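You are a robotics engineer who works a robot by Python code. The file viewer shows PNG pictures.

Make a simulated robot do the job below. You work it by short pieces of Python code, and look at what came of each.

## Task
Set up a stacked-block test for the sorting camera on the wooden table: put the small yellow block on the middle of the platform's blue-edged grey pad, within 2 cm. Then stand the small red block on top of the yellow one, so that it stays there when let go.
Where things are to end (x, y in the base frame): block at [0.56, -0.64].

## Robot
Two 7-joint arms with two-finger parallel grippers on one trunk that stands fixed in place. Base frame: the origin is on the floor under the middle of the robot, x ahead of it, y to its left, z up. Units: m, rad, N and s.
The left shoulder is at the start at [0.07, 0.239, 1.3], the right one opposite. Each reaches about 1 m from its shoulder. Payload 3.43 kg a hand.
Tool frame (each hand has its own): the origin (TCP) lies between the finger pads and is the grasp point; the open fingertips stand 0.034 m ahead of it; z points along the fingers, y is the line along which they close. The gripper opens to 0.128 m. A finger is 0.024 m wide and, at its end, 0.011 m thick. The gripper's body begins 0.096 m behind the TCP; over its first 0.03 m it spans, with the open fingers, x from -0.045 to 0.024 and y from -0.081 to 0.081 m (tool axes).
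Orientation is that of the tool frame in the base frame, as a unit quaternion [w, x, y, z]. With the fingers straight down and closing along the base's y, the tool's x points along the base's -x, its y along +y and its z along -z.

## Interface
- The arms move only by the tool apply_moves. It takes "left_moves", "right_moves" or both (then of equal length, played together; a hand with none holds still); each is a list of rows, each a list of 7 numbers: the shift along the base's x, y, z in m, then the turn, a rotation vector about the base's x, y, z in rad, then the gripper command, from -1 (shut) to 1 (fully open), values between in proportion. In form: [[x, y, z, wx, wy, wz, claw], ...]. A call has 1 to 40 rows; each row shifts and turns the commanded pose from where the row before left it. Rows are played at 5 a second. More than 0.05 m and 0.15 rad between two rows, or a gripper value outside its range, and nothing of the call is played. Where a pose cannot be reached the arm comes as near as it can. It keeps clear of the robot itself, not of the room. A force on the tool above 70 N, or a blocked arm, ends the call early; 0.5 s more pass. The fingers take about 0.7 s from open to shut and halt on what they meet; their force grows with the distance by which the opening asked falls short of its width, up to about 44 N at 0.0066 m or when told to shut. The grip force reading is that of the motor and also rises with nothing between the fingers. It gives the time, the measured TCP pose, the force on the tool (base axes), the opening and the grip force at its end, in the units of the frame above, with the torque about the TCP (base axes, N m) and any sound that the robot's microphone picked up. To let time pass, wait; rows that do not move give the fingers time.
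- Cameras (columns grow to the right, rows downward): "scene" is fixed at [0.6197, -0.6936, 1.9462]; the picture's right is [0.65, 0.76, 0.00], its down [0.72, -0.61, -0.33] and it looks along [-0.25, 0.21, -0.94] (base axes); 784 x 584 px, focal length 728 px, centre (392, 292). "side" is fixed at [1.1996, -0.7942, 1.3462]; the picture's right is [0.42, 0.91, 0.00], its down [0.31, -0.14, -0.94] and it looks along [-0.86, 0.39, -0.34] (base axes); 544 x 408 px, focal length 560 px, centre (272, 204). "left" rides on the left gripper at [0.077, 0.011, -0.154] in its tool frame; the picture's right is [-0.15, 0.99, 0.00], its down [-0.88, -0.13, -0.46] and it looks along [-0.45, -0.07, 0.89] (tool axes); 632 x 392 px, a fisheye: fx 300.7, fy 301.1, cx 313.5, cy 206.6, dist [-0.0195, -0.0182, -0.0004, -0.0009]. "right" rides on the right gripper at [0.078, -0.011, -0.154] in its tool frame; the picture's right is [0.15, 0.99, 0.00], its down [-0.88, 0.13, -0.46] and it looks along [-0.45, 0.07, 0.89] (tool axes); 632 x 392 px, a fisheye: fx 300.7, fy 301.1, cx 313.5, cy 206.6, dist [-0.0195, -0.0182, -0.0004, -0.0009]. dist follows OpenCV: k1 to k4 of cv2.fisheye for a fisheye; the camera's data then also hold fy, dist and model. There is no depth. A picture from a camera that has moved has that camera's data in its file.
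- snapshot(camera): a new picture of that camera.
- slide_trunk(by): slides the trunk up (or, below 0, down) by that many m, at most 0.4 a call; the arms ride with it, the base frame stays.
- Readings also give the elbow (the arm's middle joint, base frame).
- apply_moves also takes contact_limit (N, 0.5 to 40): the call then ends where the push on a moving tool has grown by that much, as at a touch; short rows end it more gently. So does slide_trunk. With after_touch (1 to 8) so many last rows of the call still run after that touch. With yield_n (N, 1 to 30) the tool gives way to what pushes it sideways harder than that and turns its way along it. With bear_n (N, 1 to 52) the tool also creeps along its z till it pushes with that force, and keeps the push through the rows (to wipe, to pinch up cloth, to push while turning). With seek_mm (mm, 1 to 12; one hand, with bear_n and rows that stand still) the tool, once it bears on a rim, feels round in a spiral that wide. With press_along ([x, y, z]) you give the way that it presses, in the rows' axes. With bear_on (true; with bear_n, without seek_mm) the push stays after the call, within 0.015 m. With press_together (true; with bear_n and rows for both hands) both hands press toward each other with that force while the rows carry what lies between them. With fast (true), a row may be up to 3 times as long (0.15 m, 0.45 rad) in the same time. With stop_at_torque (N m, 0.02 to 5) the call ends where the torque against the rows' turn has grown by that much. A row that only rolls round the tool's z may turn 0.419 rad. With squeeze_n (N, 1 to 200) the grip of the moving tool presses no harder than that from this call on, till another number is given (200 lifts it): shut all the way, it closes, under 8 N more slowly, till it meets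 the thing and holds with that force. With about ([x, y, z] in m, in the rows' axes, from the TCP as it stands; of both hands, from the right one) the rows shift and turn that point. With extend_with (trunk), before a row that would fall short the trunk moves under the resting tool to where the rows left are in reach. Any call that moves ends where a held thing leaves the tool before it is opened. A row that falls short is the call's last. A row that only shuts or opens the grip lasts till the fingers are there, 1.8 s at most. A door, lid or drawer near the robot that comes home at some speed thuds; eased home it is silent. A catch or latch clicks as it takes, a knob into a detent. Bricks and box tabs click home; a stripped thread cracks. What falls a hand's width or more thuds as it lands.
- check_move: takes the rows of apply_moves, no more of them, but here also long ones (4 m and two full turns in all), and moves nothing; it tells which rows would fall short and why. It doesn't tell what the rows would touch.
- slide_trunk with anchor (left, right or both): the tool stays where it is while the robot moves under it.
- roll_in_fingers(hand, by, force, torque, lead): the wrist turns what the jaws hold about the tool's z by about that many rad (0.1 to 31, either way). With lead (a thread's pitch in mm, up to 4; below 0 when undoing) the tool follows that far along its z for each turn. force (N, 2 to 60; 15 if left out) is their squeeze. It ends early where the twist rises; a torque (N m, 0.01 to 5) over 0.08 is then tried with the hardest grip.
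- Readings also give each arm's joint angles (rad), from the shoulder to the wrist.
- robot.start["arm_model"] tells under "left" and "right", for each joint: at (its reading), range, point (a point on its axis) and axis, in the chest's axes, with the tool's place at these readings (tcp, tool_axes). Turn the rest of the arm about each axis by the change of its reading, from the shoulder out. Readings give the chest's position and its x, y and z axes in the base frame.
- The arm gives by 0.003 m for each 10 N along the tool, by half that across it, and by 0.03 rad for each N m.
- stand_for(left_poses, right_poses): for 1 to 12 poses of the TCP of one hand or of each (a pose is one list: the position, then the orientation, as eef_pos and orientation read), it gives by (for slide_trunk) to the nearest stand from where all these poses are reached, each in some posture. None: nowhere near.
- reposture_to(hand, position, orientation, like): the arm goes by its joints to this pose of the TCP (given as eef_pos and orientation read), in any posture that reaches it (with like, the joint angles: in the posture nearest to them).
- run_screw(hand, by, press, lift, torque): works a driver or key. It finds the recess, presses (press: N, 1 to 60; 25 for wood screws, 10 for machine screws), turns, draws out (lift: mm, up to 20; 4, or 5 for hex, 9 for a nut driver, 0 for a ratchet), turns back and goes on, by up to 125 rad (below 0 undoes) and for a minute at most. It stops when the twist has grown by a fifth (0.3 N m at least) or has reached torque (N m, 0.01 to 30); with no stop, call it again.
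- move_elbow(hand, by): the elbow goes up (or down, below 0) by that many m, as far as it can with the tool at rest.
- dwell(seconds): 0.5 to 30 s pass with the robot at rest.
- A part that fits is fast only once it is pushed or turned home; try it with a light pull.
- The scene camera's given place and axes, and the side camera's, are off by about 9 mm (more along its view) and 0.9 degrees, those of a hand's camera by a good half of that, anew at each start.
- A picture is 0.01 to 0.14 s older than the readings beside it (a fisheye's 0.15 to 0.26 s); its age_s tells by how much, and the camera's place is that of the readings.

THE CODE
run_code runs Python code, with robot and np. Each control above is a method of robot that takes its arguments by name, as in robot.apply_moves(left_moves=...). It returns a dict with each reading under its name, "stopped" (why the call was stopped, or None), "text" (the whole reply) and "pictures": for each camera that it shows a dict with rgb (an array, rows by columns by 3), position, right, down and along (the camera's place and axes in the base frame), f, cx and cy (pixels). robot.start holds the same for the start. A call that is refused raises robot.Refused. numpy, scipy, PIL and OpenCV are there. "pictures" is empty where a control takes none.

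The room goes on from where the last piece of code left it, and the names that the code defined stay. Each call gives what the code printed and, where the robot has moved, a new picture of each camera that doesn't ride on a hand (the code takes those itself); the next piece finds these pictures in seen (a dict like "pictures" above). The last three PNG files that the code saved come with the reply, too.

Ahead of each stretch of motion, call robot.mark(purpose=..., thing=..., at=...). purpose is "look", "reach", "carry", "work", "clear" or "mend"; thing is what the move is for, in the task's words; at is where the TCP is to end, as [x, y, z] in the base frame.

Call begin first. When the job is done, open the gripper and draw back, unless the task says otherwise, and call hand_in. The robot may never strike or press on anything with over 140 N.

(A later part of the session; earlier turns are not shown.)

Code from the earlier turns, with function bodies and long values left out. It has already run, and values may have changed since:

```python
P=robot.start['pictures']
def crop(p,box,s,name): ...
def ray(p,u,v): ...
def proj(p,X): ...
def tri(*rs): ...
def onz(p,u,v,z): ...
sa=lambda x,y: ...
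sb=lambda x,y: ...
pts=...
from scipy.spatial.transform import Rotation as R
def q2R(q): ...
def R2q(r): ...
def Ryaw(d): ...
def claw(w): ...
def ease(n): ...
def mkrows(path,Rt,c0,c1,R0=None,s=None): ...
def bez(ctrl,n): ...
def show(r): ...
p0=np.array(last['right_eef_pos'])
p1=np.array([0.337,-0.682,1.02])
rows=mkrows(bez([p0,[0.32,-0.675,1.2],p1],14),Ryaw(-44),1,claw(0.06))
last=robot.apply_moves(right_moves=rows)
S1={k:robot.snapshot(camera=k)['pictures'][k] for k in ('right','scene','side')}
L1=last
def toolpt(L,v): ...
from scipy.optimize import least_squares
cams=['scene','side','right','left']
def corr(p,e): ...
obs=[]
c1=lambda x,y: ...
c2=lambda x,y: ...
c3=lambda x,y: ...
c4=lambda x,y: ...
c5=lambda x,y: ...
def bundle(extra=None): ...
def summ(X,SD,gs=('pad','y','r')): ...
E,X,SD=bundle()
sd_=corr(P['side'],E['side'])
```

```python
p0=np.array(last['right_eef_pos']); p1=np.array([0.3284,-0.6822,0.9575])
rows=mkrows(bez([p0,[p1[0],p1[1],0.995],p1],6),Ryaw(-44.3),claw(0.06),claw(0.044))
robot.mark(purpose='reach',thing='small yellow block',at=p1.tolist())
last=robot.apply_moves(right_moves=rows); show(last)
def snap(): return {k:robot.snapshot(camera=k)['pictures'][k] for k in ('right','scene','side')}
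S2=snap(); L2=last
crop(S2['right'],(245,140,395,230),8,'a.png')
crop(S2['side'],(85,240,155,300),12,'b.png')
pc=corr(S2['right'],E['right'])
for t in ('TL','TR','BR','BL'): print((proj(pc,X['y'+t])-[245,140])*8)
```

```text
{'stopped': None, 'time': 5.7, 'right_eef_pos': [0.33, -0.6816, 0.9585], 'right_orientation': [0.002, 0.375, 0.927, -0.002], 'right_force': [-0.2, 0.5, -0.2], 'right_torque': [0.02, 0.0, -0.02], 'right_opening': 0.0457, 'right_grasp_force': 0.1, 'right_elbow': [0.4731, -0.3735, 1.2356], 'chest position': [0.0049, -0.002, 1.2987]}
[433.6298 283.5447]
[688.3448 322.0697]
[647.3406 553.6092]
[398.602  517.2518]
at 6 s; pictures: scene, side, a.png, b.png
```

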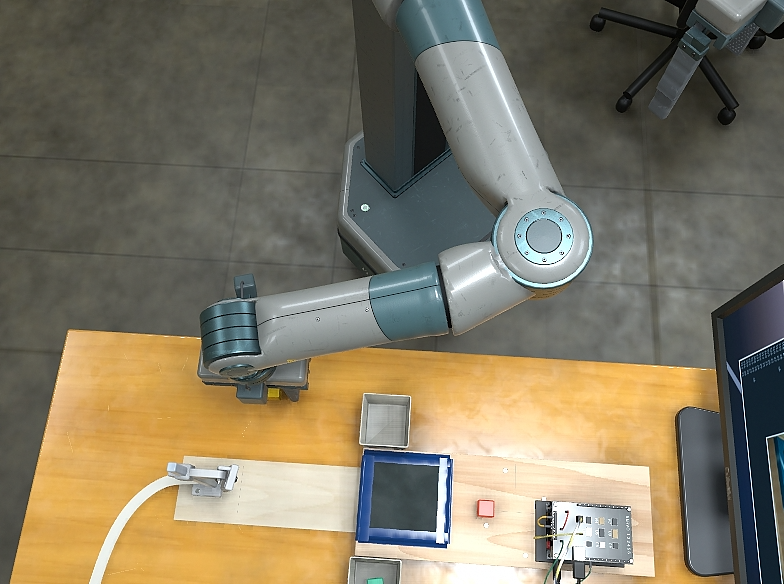

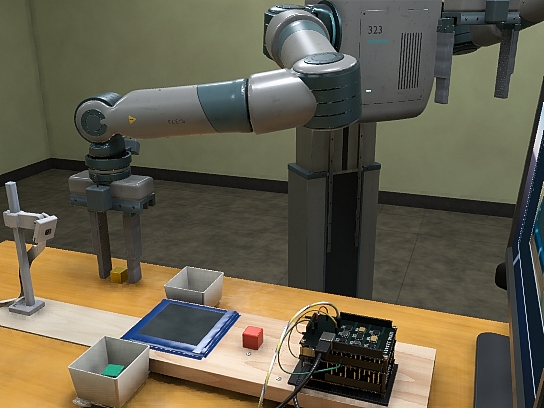

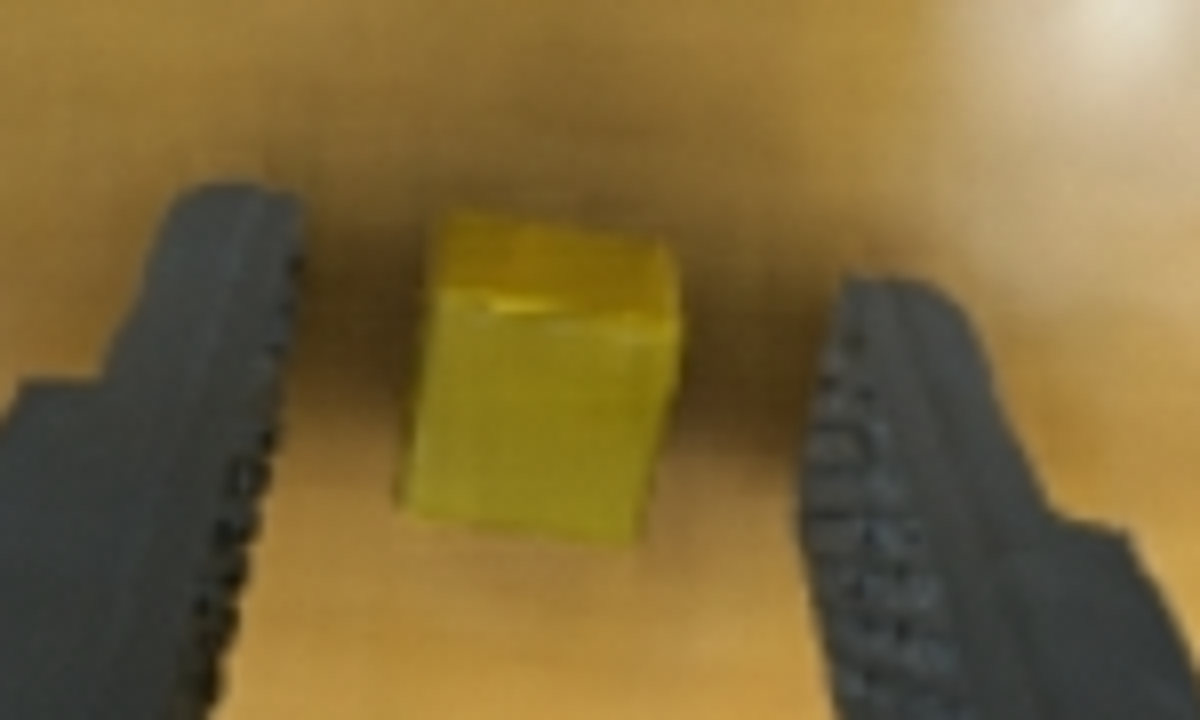

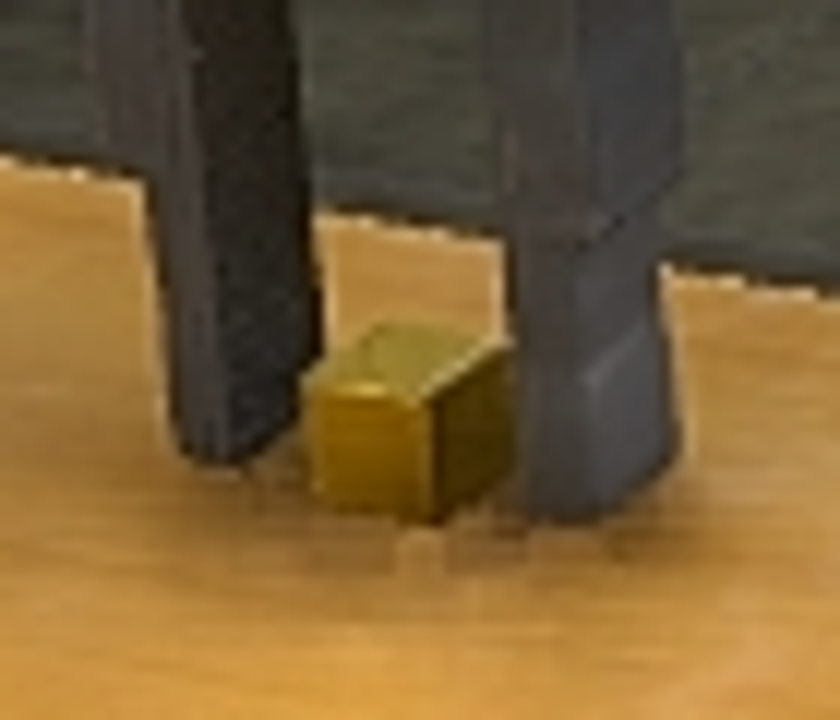

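```python
robot.mark(purpose='reach',thing='small yellow block',at=[0.329,-0.682,0.958])
last=robot.apply_moves(right_moves=[[0,0,0,0,0,0,-1]],squeeze_n=15); show(last)
S3=snap(); L3=last
crop(S3['right'],(245,140,395,230),8,'a.png')
crop(S3['side'],(85,240,155,300),12,'b.png')
```

```text
{'stopped': None, 'time': 7.9, 'right_eef_pos': [0.3299, -0.6819, 0.9581], 'right_orientation': [0.001, 0.377, 0.926, 0.0], 'right_force': [0.3, 0.2, 0.1], 'right_torque': [0.0, -0.02, -0.02], 'right_opening': 0.0203, 'right_grasp_force': 12.2, 'right_elbow': [0.4737, -0.3747, 1.2365], 'chest position': [0.0049, -0.0019, 1.2987]}
at 8 s; pictures: scene, side, a.png, b.png
```

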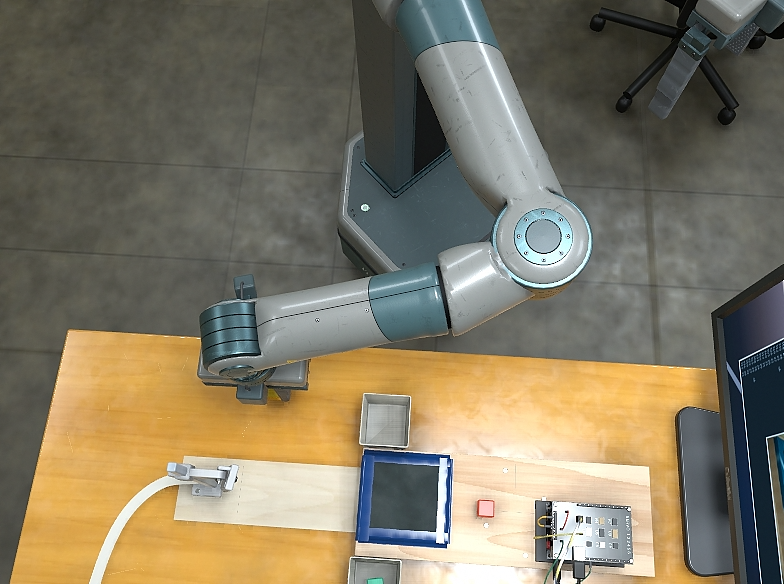

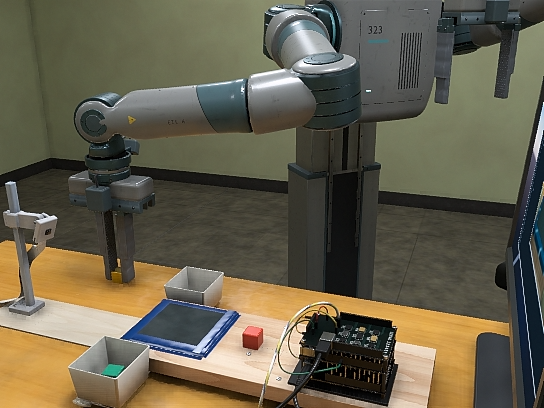

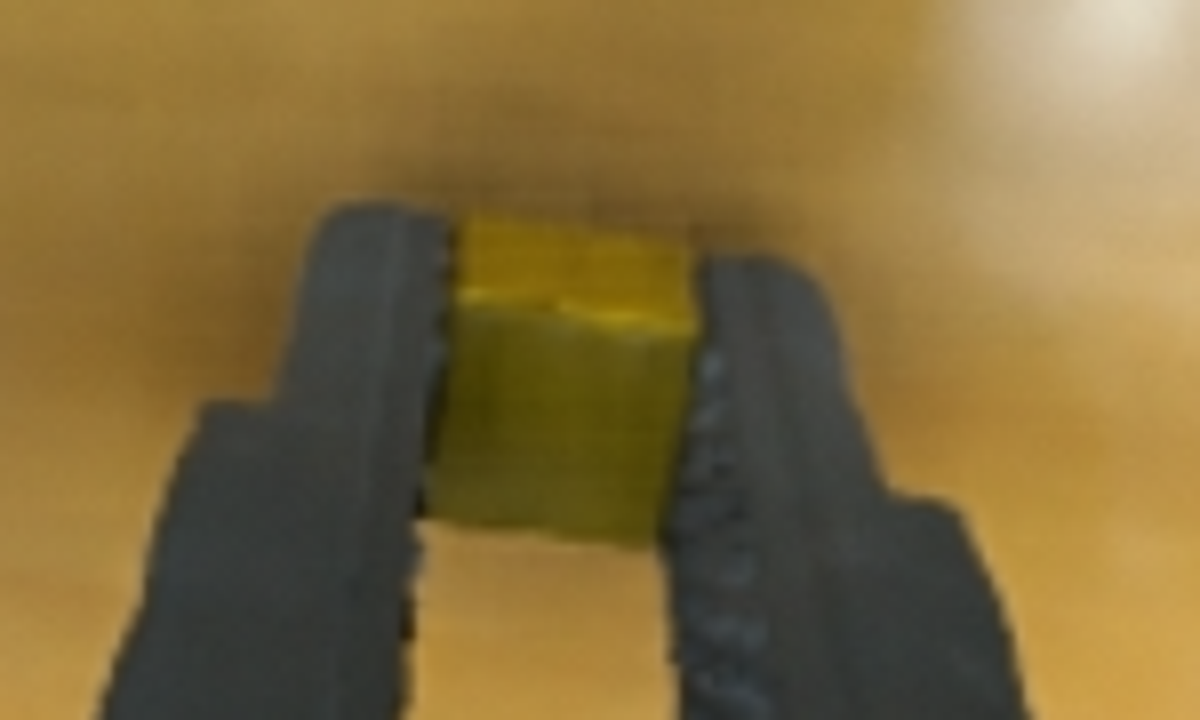

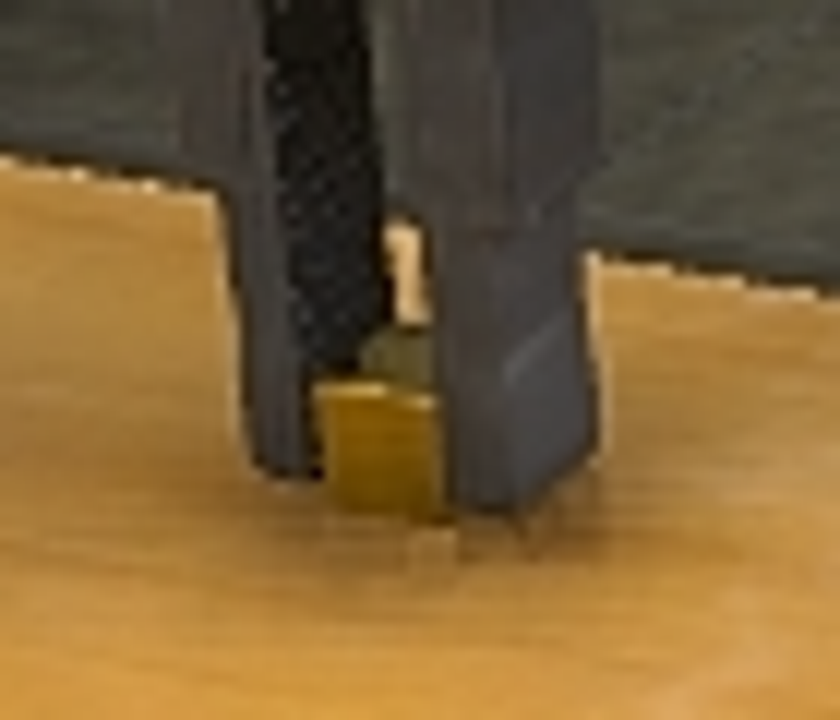

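```python
p0=np.array(last['right_eef_pos']); p1=np.array([0.5595,-0.6392,1.002])
path=bez([p0,p0+[0,0.005,0.11],[0.46,-0.605,1.06],[p1[0],p1[1],1.08],p1],14)
print(path)
rows=mkrows(path,Ryaw(-44.5),-1,-1)
robot.mark(purpose='carry',thing='small yellow block',at=[0.5595,-0.6392,0.993])
last=robot.apply_moves(right_moves=rows); show(last)
S4=snap(); L4=last
crop(S4['right'],(225,110,475,290),5,'a.png')
crop(S4['side'],(120,280,280,370),8,'b.png')
pc=corr(S4['right'],E['right'])
for g in ('pad','r'):
  for t in ('TL','TR','BR','BL'): print(g,t,(proj(pc,X[g+t])-[225,110])*5)
```

```text
[[ 0.3299 -0.6819  0.9581]
 [ 0.33   -0.6817  0.9621]
 [ 0.331  -0.6806  0.9738]
 [ 0.3356 -0.6774  0.992 ]
 [ 0.3477 -0.6709  1.0131]
 [ 0.3692 -0.6613  1.032 ]
 [ 0.3982 -0.6511  1.0459]
 [ 0.4315 -0.6422  1.0544]
 [ 0.4663 -0.6361  1.0581]
 [ 0.4999 -0.6334  1.0567]
 [ 0.5291 -0.6341  1.0491]
 [ 0.5494 -0.6367  1.0345]
 [ 0.5577 -0.6387  1.0177]
 [ 0.5594 -0.6392  1.006 ]
 [ 0.5595 -0.6392  1.002 ]]
{'stopped': None, 'time': 11.2, 'right_eef_pos': [0.5596, -0.639, 1.0038], 'right_orientation': [0.0, 0.377, 0.926, 0.0], 'right_force': [-0.4, 0.5, 0.2], 'right_torque': [0.01, 0.01, -0.01], 'right_opening': 0.0203, 'right_grasp_force': 11.8, 'right_elbow': [0.4934, -0.304, 1.272], 'chest position': [0.0053, -0.0027, 1.2985]}
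pad TL [188.8558   2.9918]
pad TR [794.2121 106.5342]
pad BR [664.2924 602.3857]
pad BL [137.7217 530.1664]
r TL [1067.0901  462.7773]
r TR [1175.9102  480.2164]
r BR [1133.8213  591.6676]
r BL [1025.279   577.9706]
at 11 s; pictures: scene, side, a.png, b.png
```

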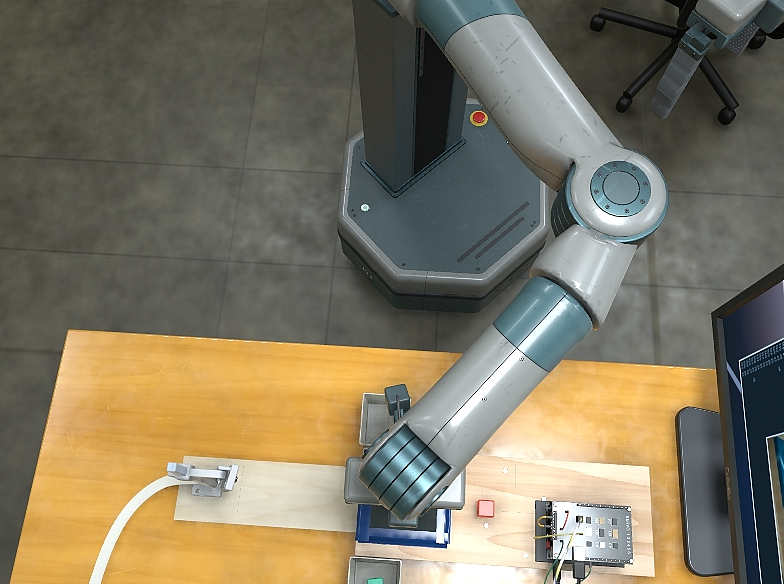

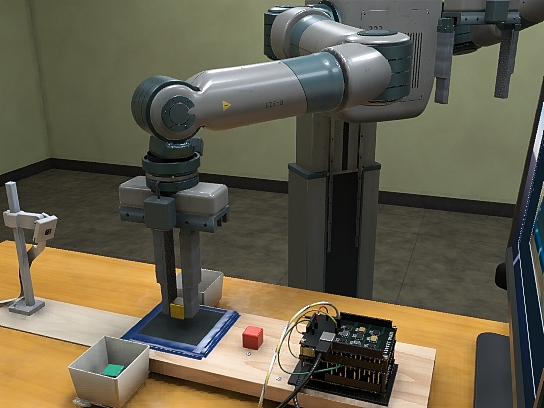

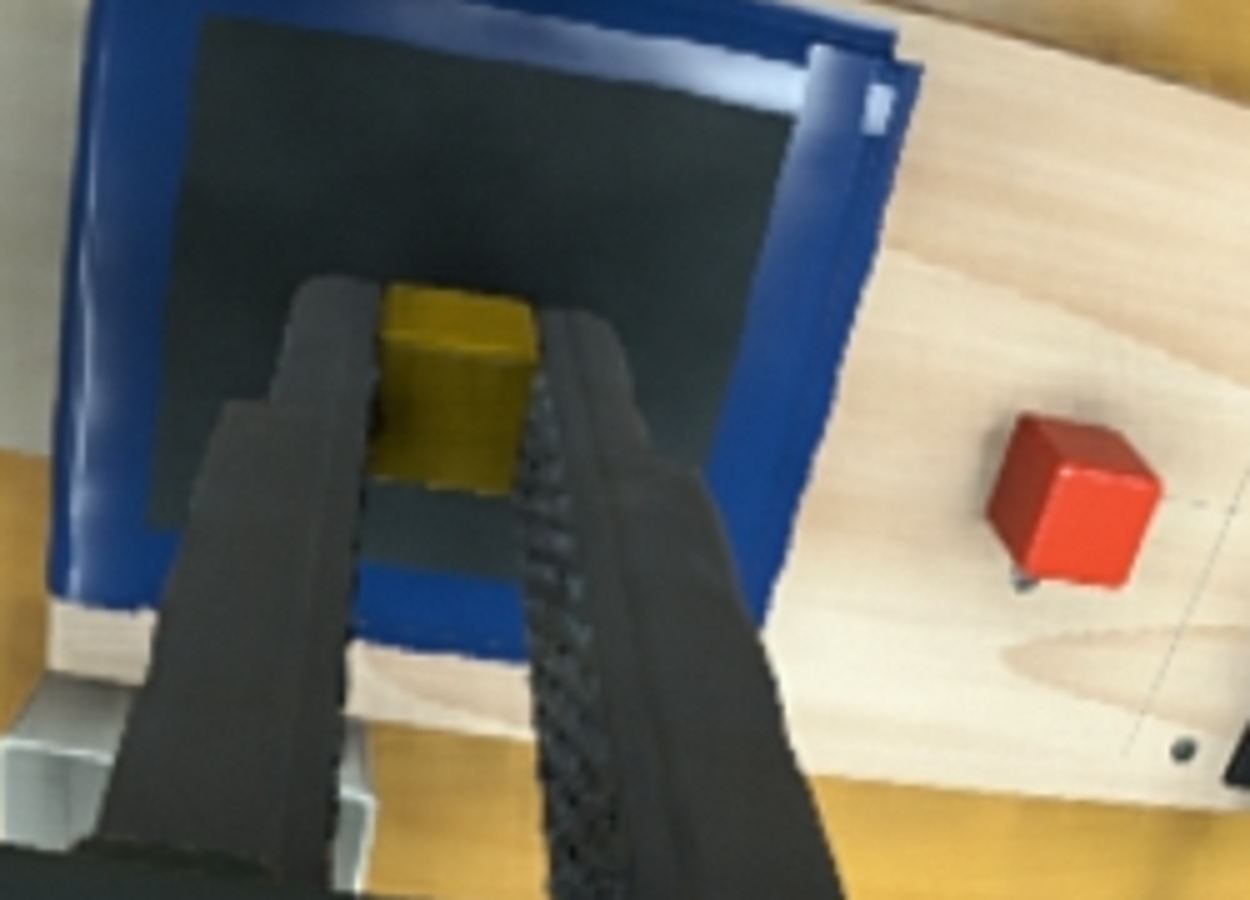

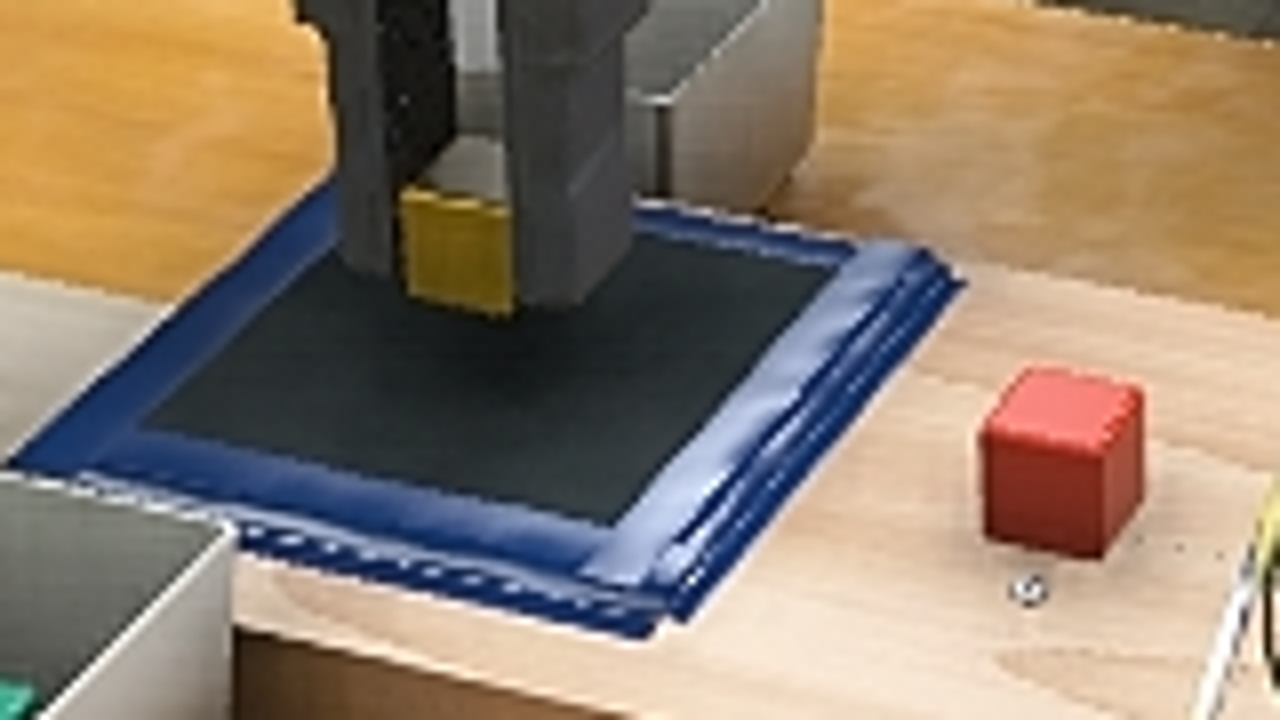

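```python
c6=lambda x,y:(225+x/5,110+y/5); c7=lambda x,y:(245+x/8,140+y/8)
for k,a in {'padTL':(200,15),'padTR':(795,117),'padBL':(146,527),'rTL':(1057,462),'rTR':(1165,480),'rBR':(1125,590),'rBL':(1020,577)}.items(): obs.append(('right',S4['right'],k,c6(*a),0.6))
for k,a in {'yTL':(434,285),'yTR':(683,322),'yBR':(640,546),'yBL':(402,512)}.items(): obs.append(('right',S2['right'],k,c7(*a),0.6))
E,X,SD=bundle(); print(E); summ(X,SD)
robot.mark(purpose='carry',thing='small yellow block',at=[0.5595,-0.6392,0.991])
last=robot.apply_moves(right_moves=[[0,0,-0.004,0,0,0,-1]]*2+[[0,0,-0.0015,0,0,0,-1]]*8,contact_limit=2.0); show(last)
S5=snap(); L5=last
crop(S5['right'],(225,110,475,290),5,'a.png')
crop(S5['side'],(120,280,280,370),8,'b.png')
```

```text
cost 64.81453645503427 112
{'scene': array([-0.0008, -0.0027,  0.003 ,  0.0148, -0.0074,  0.0223]), 'side': array([-0.0023,  0.0021, -0.0079,  0.0072, -0.0033,  0.0107]), 'right': array([-0.0032, -0.0016, -0.0032,  0.0029,  0.0028, -0.0022]), 'left': array([-0.0005, -0.0039, -0.0014,  0.0052, -0.0019,  0.005 ])}
pad [ 0.5606 -0.6392  0.952 ] [0.0006 0.0005 0.0011] 0.0858 0.083 [ 44.9576 -45.3456]
y [ 0.3285 -0.6825  0.9378] [0.0006 0.0005 0.001 ] 0.0203 0.0206 [ 45.4637 -44.1439]
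r [ 0.6411 -0.5715  0.9668] [0.0009 0.0006 0.0014] 0.0203 0.0203 [ 46.1526 -43.7252]
{'stopped': "stopped in row 6 (right hand): the force on the tool changed by as much as was asked; the commanded pose now lies on the row's line, as far along as the tool got", 'time': 12.9, 'right_eef_pos': [0.559, -0.6384, 0.9934], 'right_orientation': [0.001, 0.377, 0.926, 0.0], 'right_force': [0.2, 0.4, -0.3], 'right_torque': [0.03, 0.01, 0.01], 'right_opening': 0.0203, 'right_grasp_force': 12.2, 'right_elbow': [0.4907, -0.3019, 1.262], 'chest position': [0.0055, -0.0028, 1.2984]}
at 13 s; pictures: scene, side, a.png, b.png
```

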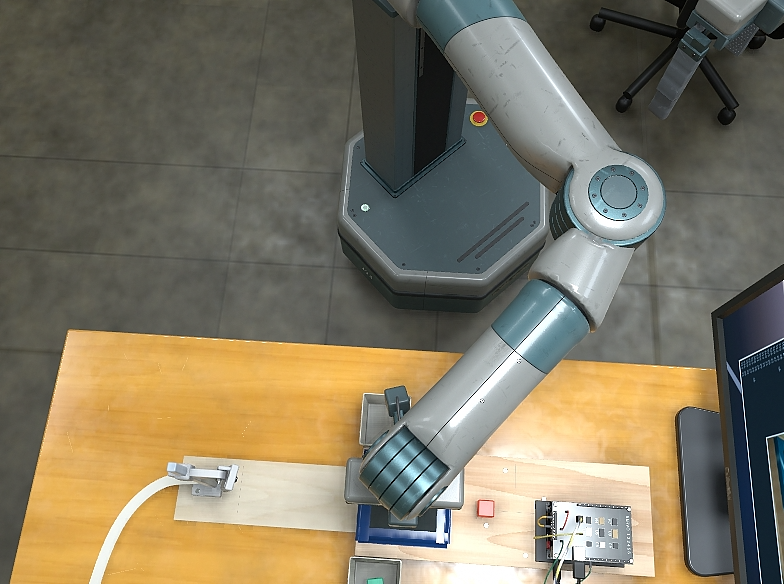

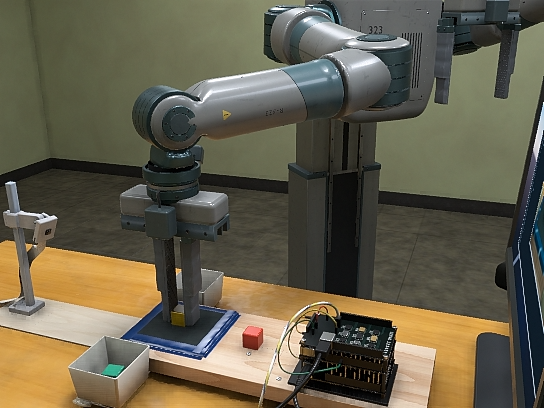

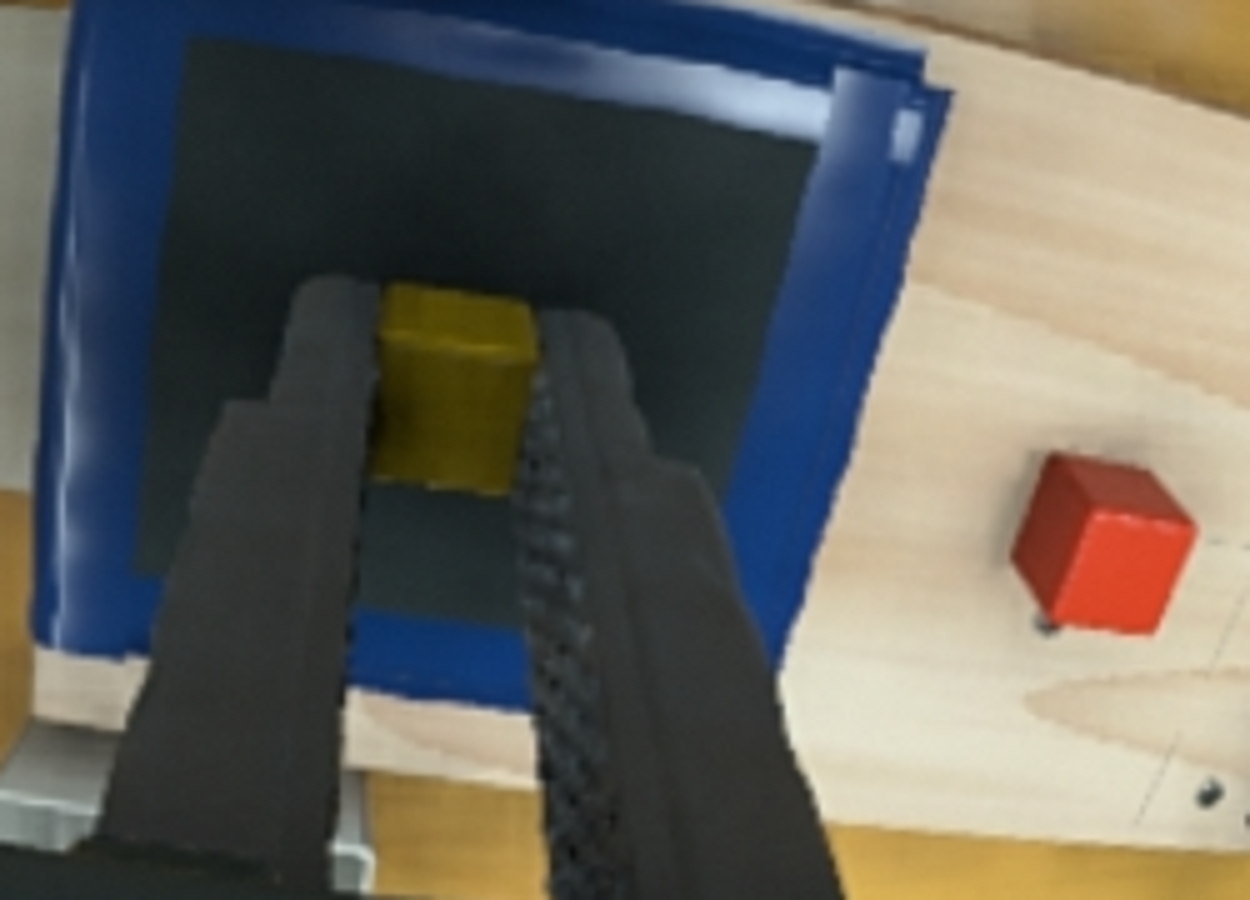

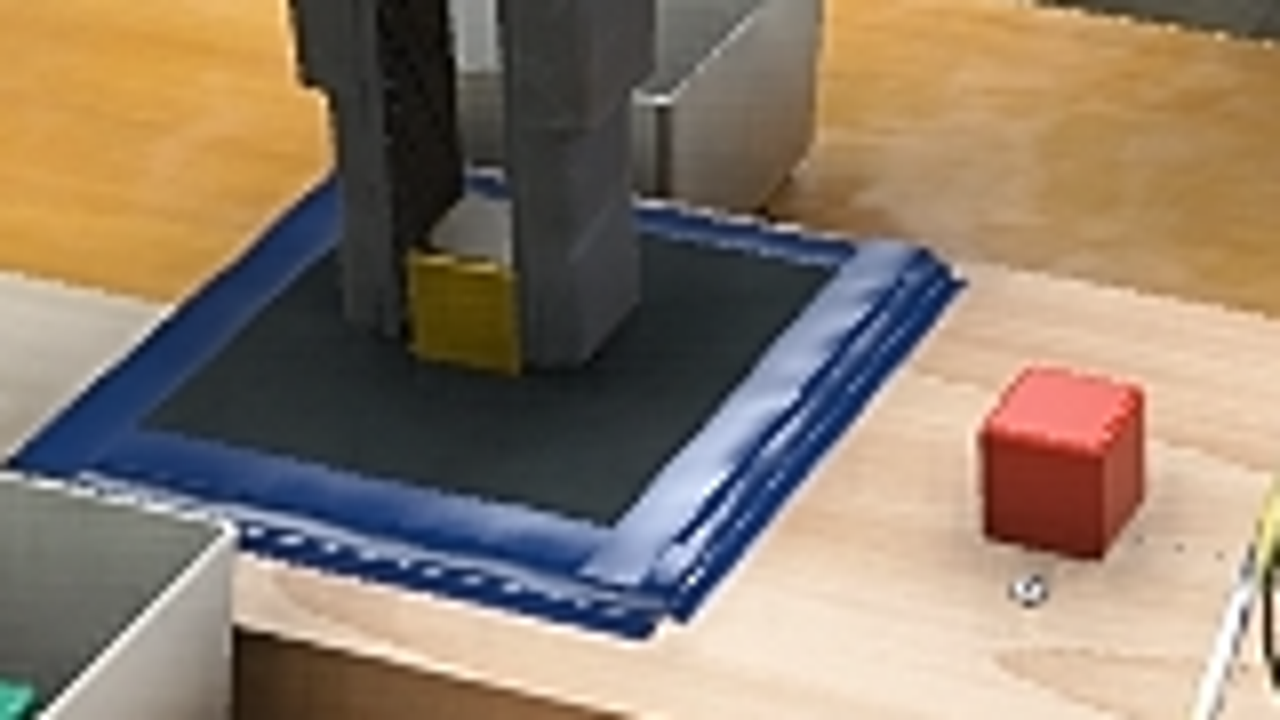

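```python
p0=np.array(last['right_eef_pos']); co=claw(0.044)
robot.mark(purpose='clear',thing='small yellow block',at=(p0+[0,0,0.025]).tolist())
last=robot.apply_moves(right_moves=[[0,0,0,0,0,0,co],[0,0,0.005,0,0,0,co],[0,0,0.01,0,0,0,co],[0,0,0.01,0,0,0,co]]); show(last)
S6=snap(); L6=last
assert last['stopped'] is None and last['right_opening']>0.038
p0=np.array(last['right_eef_pos']); p1=np.array([0.6411,-0.5715,0.9865])
path=bez([p0,p0+[0.005,0.004,0.025],p1+[0,0,0.065],p1+[0,0,0.05],p1],9); print(path)
robot.mark(purpose='reach',thing='small red block',at=p1.tolist())
last=robot.apply_moves(right_moves=mkrows(path,Ryaw(-44.0),co,co)); show(last)
S7=snap(); L7=last
crop(S6['right'],(245,130,395,220),8,'c.png')
crop(S7['right'],(245,140,395,230),8,'a.png')
crop(S7['side'],(140,280,300,370),8,'b.png')
```

```text
{'stopped': None, 'time': 14.6, 'right_eef_pos': [0.5574, -0.6382, 1.0172], 'right_orientation': [0.0, 0.381, 0.925, -0.001], 'right_force': [-0.3, -0.6, -0.1], 'right_torque': [0.0, -0.03, 0.01], 'right_opening': 0.0444, 'right_grasp_force': 0.0, 'right_elbow': [0.4909, -0.3035, 1.2777], 'chest position': [0.0052, -0.0027, 1.2985]}
[[ 0.5574 -0.6382  1.0172]
 [ 0.559  -0.6369  1.0213]
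 [ 0.5672 -0.6304  1.0292]
 [ 0.5821 -0.6185  1.036 ]
 [ 0.6012 -0.6033  1.0398]
 [ 0.6218 -0.5869  1.0378]
 [ 0.6372 -0.5746  1.0239]
 [ 0.6408 -0.5717  1.0043]
 [ 0.6411 -0.5715  0.9911]
 [ 0.6411 -0.5715  0.9865]]
{'stopped': None, 'time': 17.0, 'right_eef_pos': [0.6418, -0.5709, 0.9857], 'right_orientation': [0.002, 0.373, 0.928, -0.003], 'right_force': [-0.4, 0.1, -0.5], 'right_torque': [-0.04, 0.0, 0.0], 'right_opening': 0.0444, 'right_grasp_force': 0.1, 'right_elbow': [0.496, -0.2654, 1.2625], 'chest position': [0.0054, -0.0023, 1.2985]}
at 17 s; pictures: scene, side, c.png, a.png, b.png
```

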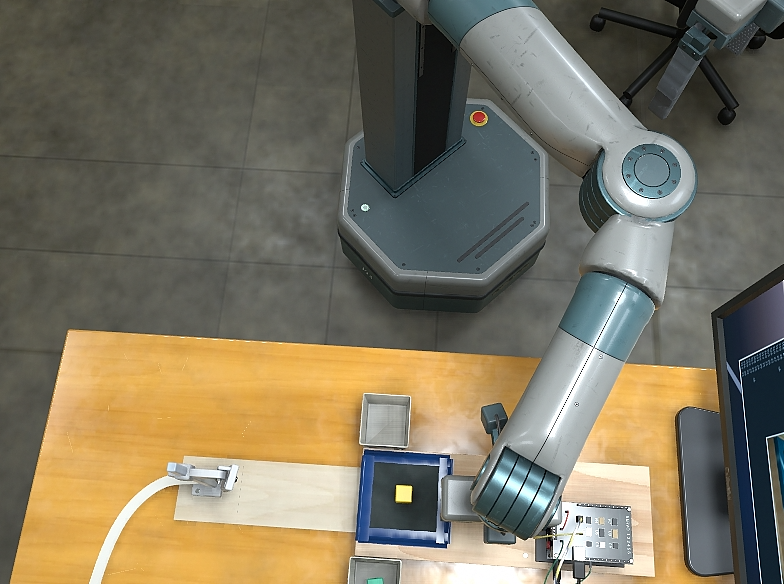

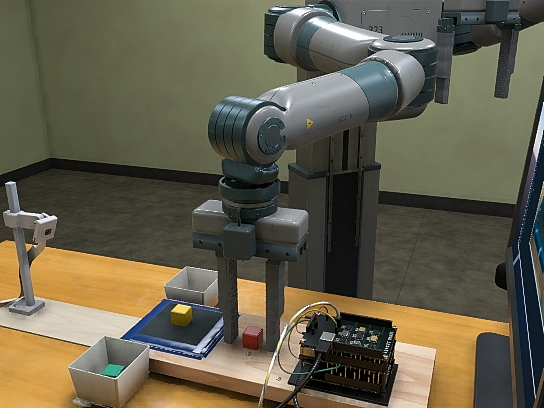

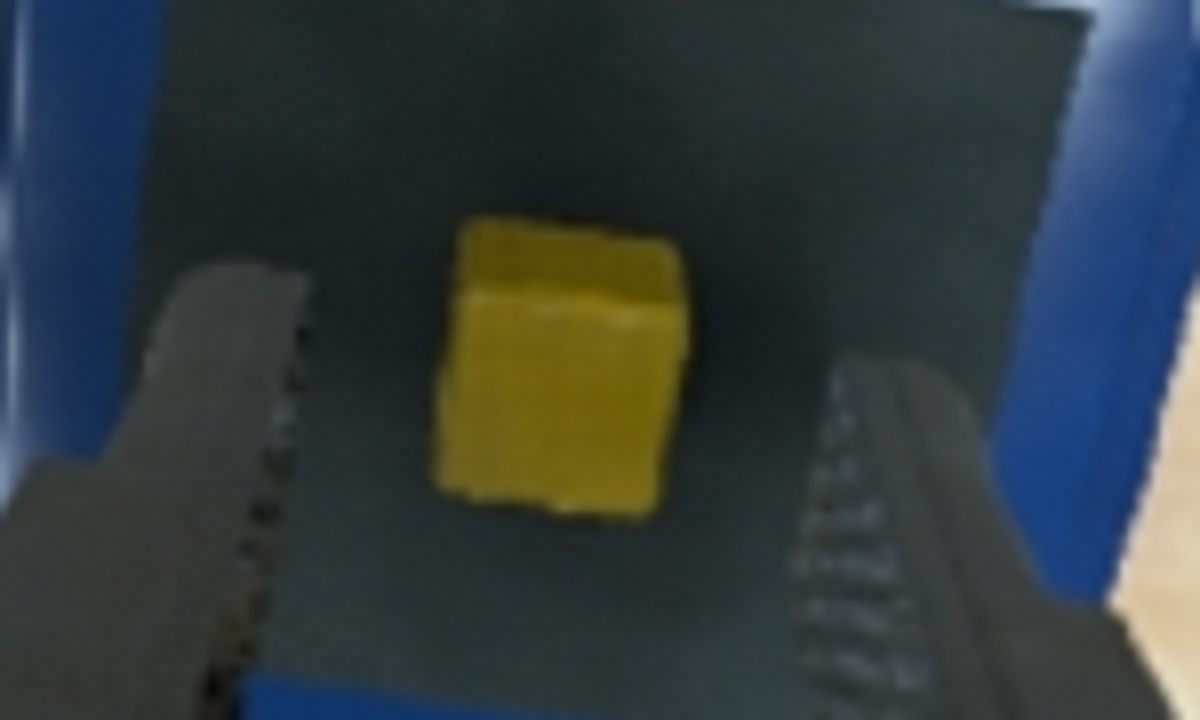

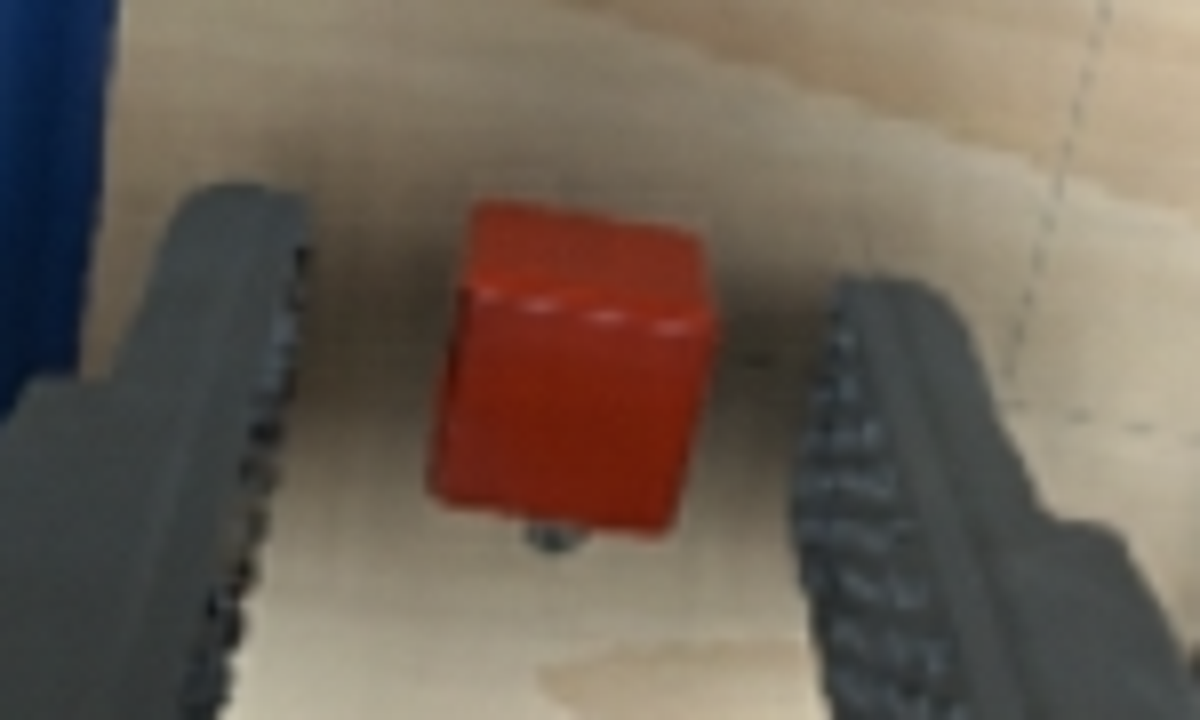

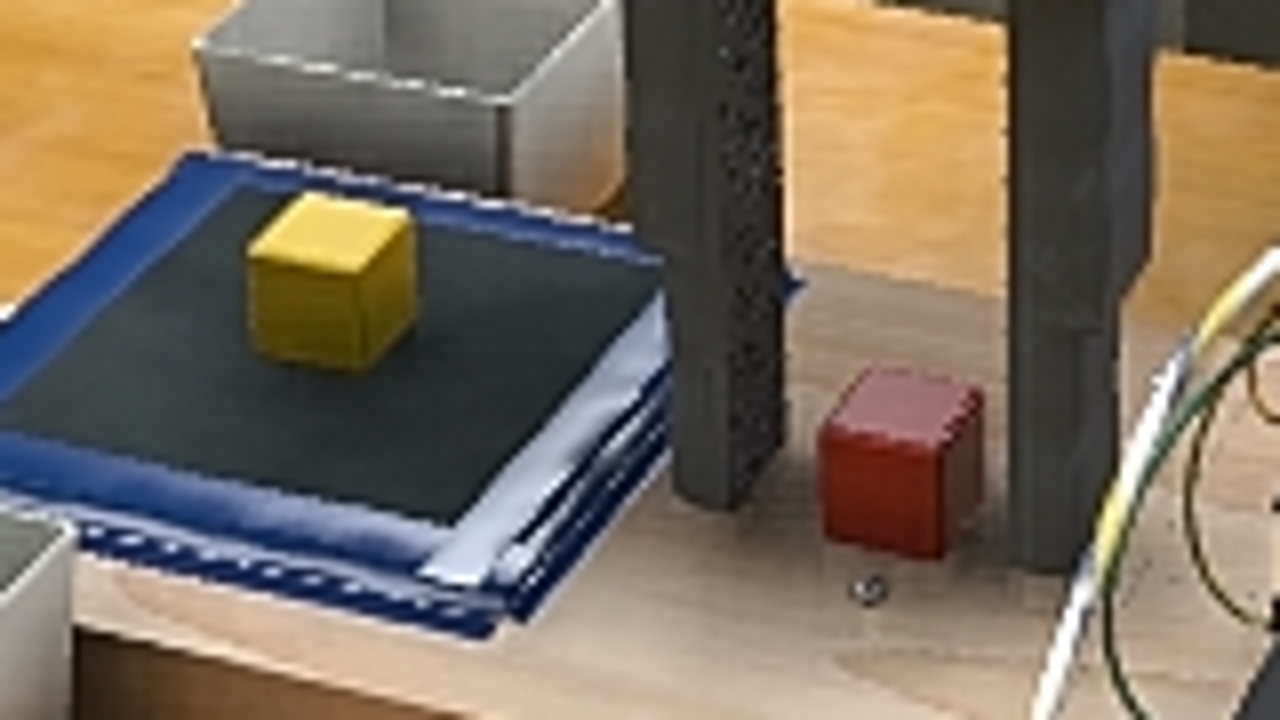

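```python
robot.mark(purpose='reach',thing='small red block',at=last['right_eef_pos'])
last=robot.apply_moves(right_moves=[[0,0,0,0,0,0,-1]],squeeze_n=15); show(last)
assert 0.016<last['right_opening']<0.024
p0=np.array(last['right_eef_pos']); p1=np.array([0.5598,-0.6392,1.022])
path=bez([p0,p0+[0,0,0.07],p1+[0,0,0.04],p1],9); print(path)
robot.mark(purpose='carry',thing='small red block',at=[0.5598,-0.6392,1.013])
last=robot.apply_moves(right_moves=mkrows(path,Ryaw(-44.3),-1,-1)); show(last)
S8=snap(); L8=last
crop(S8['right'],(245,130,395,220),8,'a.png')
crop(S8['side'],(150,275,220,335),14,'b.png')
```

```text
{'stopped': None, 'time': 19.3, 'right_eef_pos': [0.6418, -0.5707, 0.9856], 'right_orientation': [0.002, 0.373, 0.928, -0.002], 'right_force': [0.2, 0.1, 0.1], 'right_torque': [0.02, 0.02, 0.03], 'right_opening': 0.0201, 'right_grasp_force': 13.0, 'right_elbow': [0.496, -0.2654, 1.2625], 'chest position': [0.0054, -0.0022, 1.2985]}
[[ 0.6418 -0.5707  0.9856]
 [ 0.6417 -0.5708  0.9902]
 [ 0.6399 -0.5723  1.0033]
 [ 0.6326 -0.5784  1.0212]
 [ 0.618  -0.5906  1.037 ]
 [ 0.5988 -0.6067  1.0455]
 [ 0.5797 -0.6226  1.0456]
 [ 0.5655 -0.6344  1.0376]
 [ 0.5602 -0.6389  1.0266]
 [ 0.5598 -0.6392  1.022 ]]
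{'stopped': None, 'time': 21.5, 'right_eef_pos': [0.5597, -0.6405, 1.0237], 'right_orientation': [-0.003, 0.376, 0.926, 0.0], 'right_force': [0.2, 0.4, -0.2], 'right_torque': [0.03, 0.0, -0.01], 'right_opening': 0.0201, 'right_grasp_force': 12.7, 'right_elbow': [0.4932, -0.3059, 1.2815], 'chest position': [0.0053, -0.0027, 1.2985]}
at 21 s; pictures: scene, side, a.png, b.png
```

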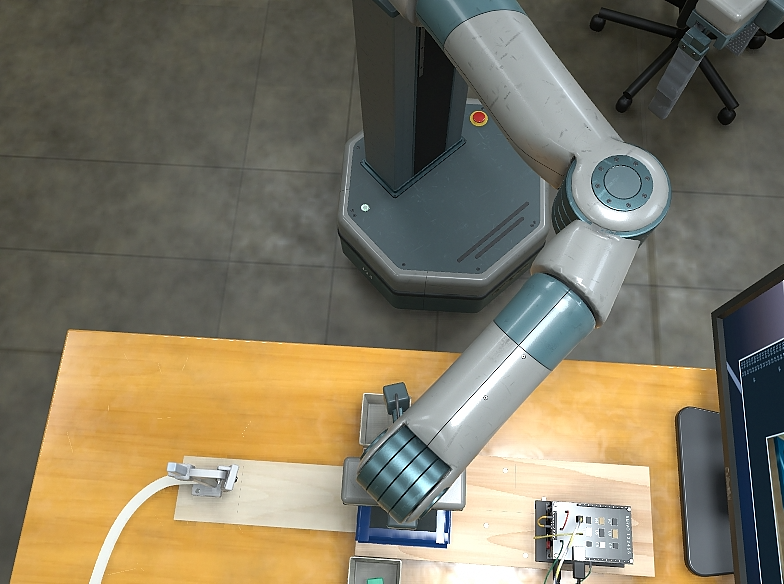

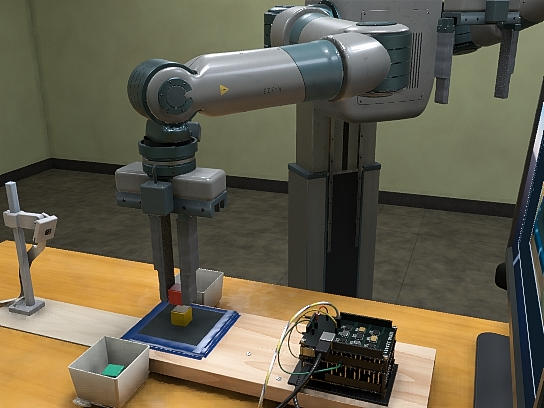

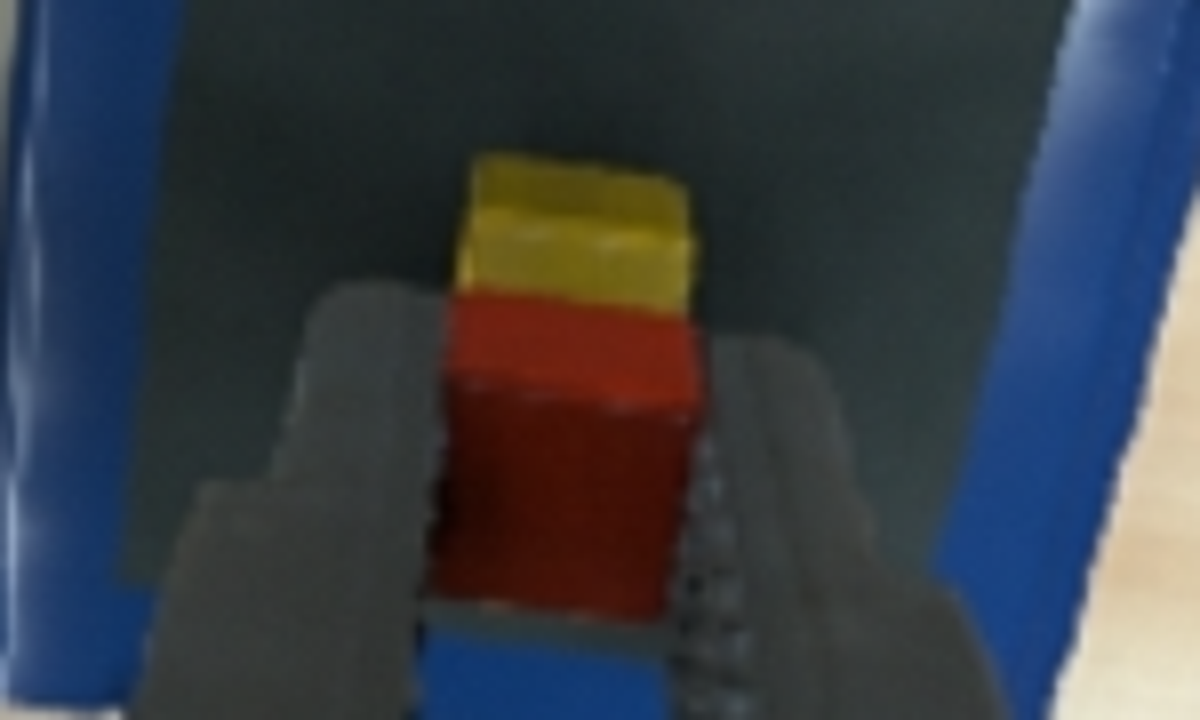

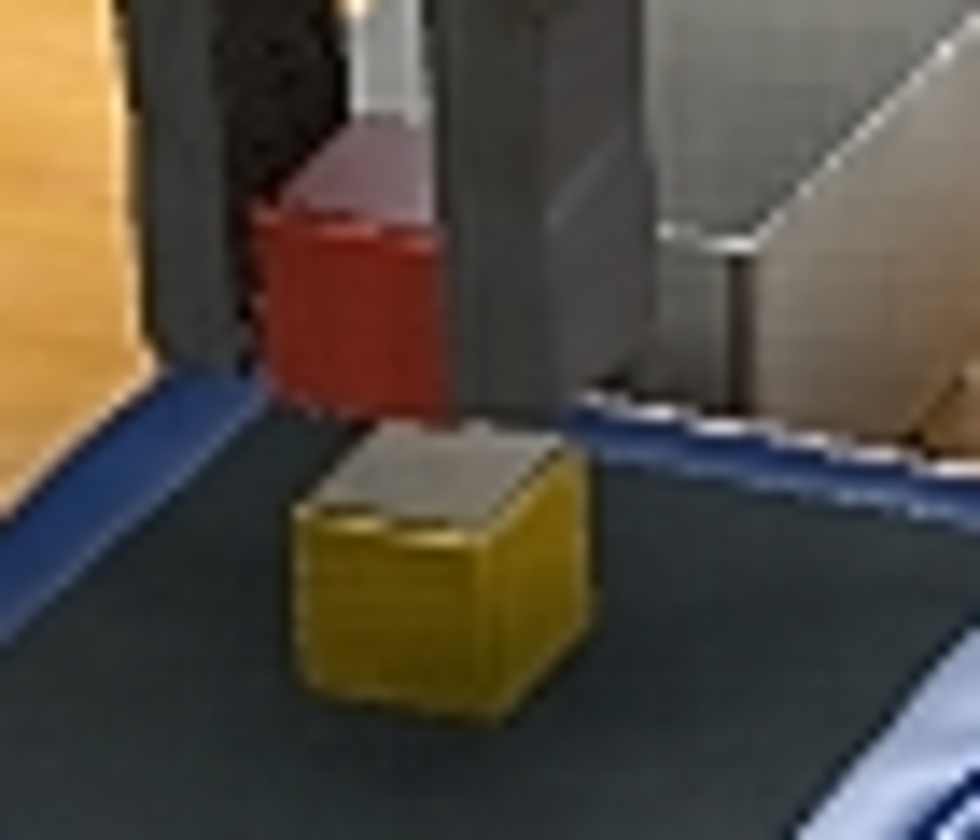

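```python
robot.mark(purpose='carry',thing='small red block',at=[0.5598,-0.6392,1.013])
last=robot.apply_moves(right_moves=[[0.0001,0.0004,-0.0035,0,0,0,-1]]*2+[[0,0,-0.001,0,0,0,-1]]*8,contact_limit=2.0); show(last)
S9=snap(); L9=last
crop(S9['right'],(245,130,395,220),8,'a.png')
crop(S9['side'],(150,275,220,335),14,'b.png')
```

```text
{'stopped': "stopped in row 9 (right hand): the force on the tool changed by as much as was asked; the commanded pose now lies on the row's line, as far along as the tool got", 'time': 23.8, 'right_eef_pos': [0.5604, -0.64, 1.0126], 'right_orientation': [-0.002, 0.376, 0.927, -0.001], 'right_force': [0.5, -0.7, 1.9], 'right_torque': [0.02, -0.02, -0.02], 'right_opening': 0.0201, 'right_grasp_force': 12.9, 'right_elbow': [0.495, -0.3091, 1.2735], 'chest position': [0.0051, -0.0025, 1.2985]}
at 24 s; pictures: scene, side, a.png, b.png
```

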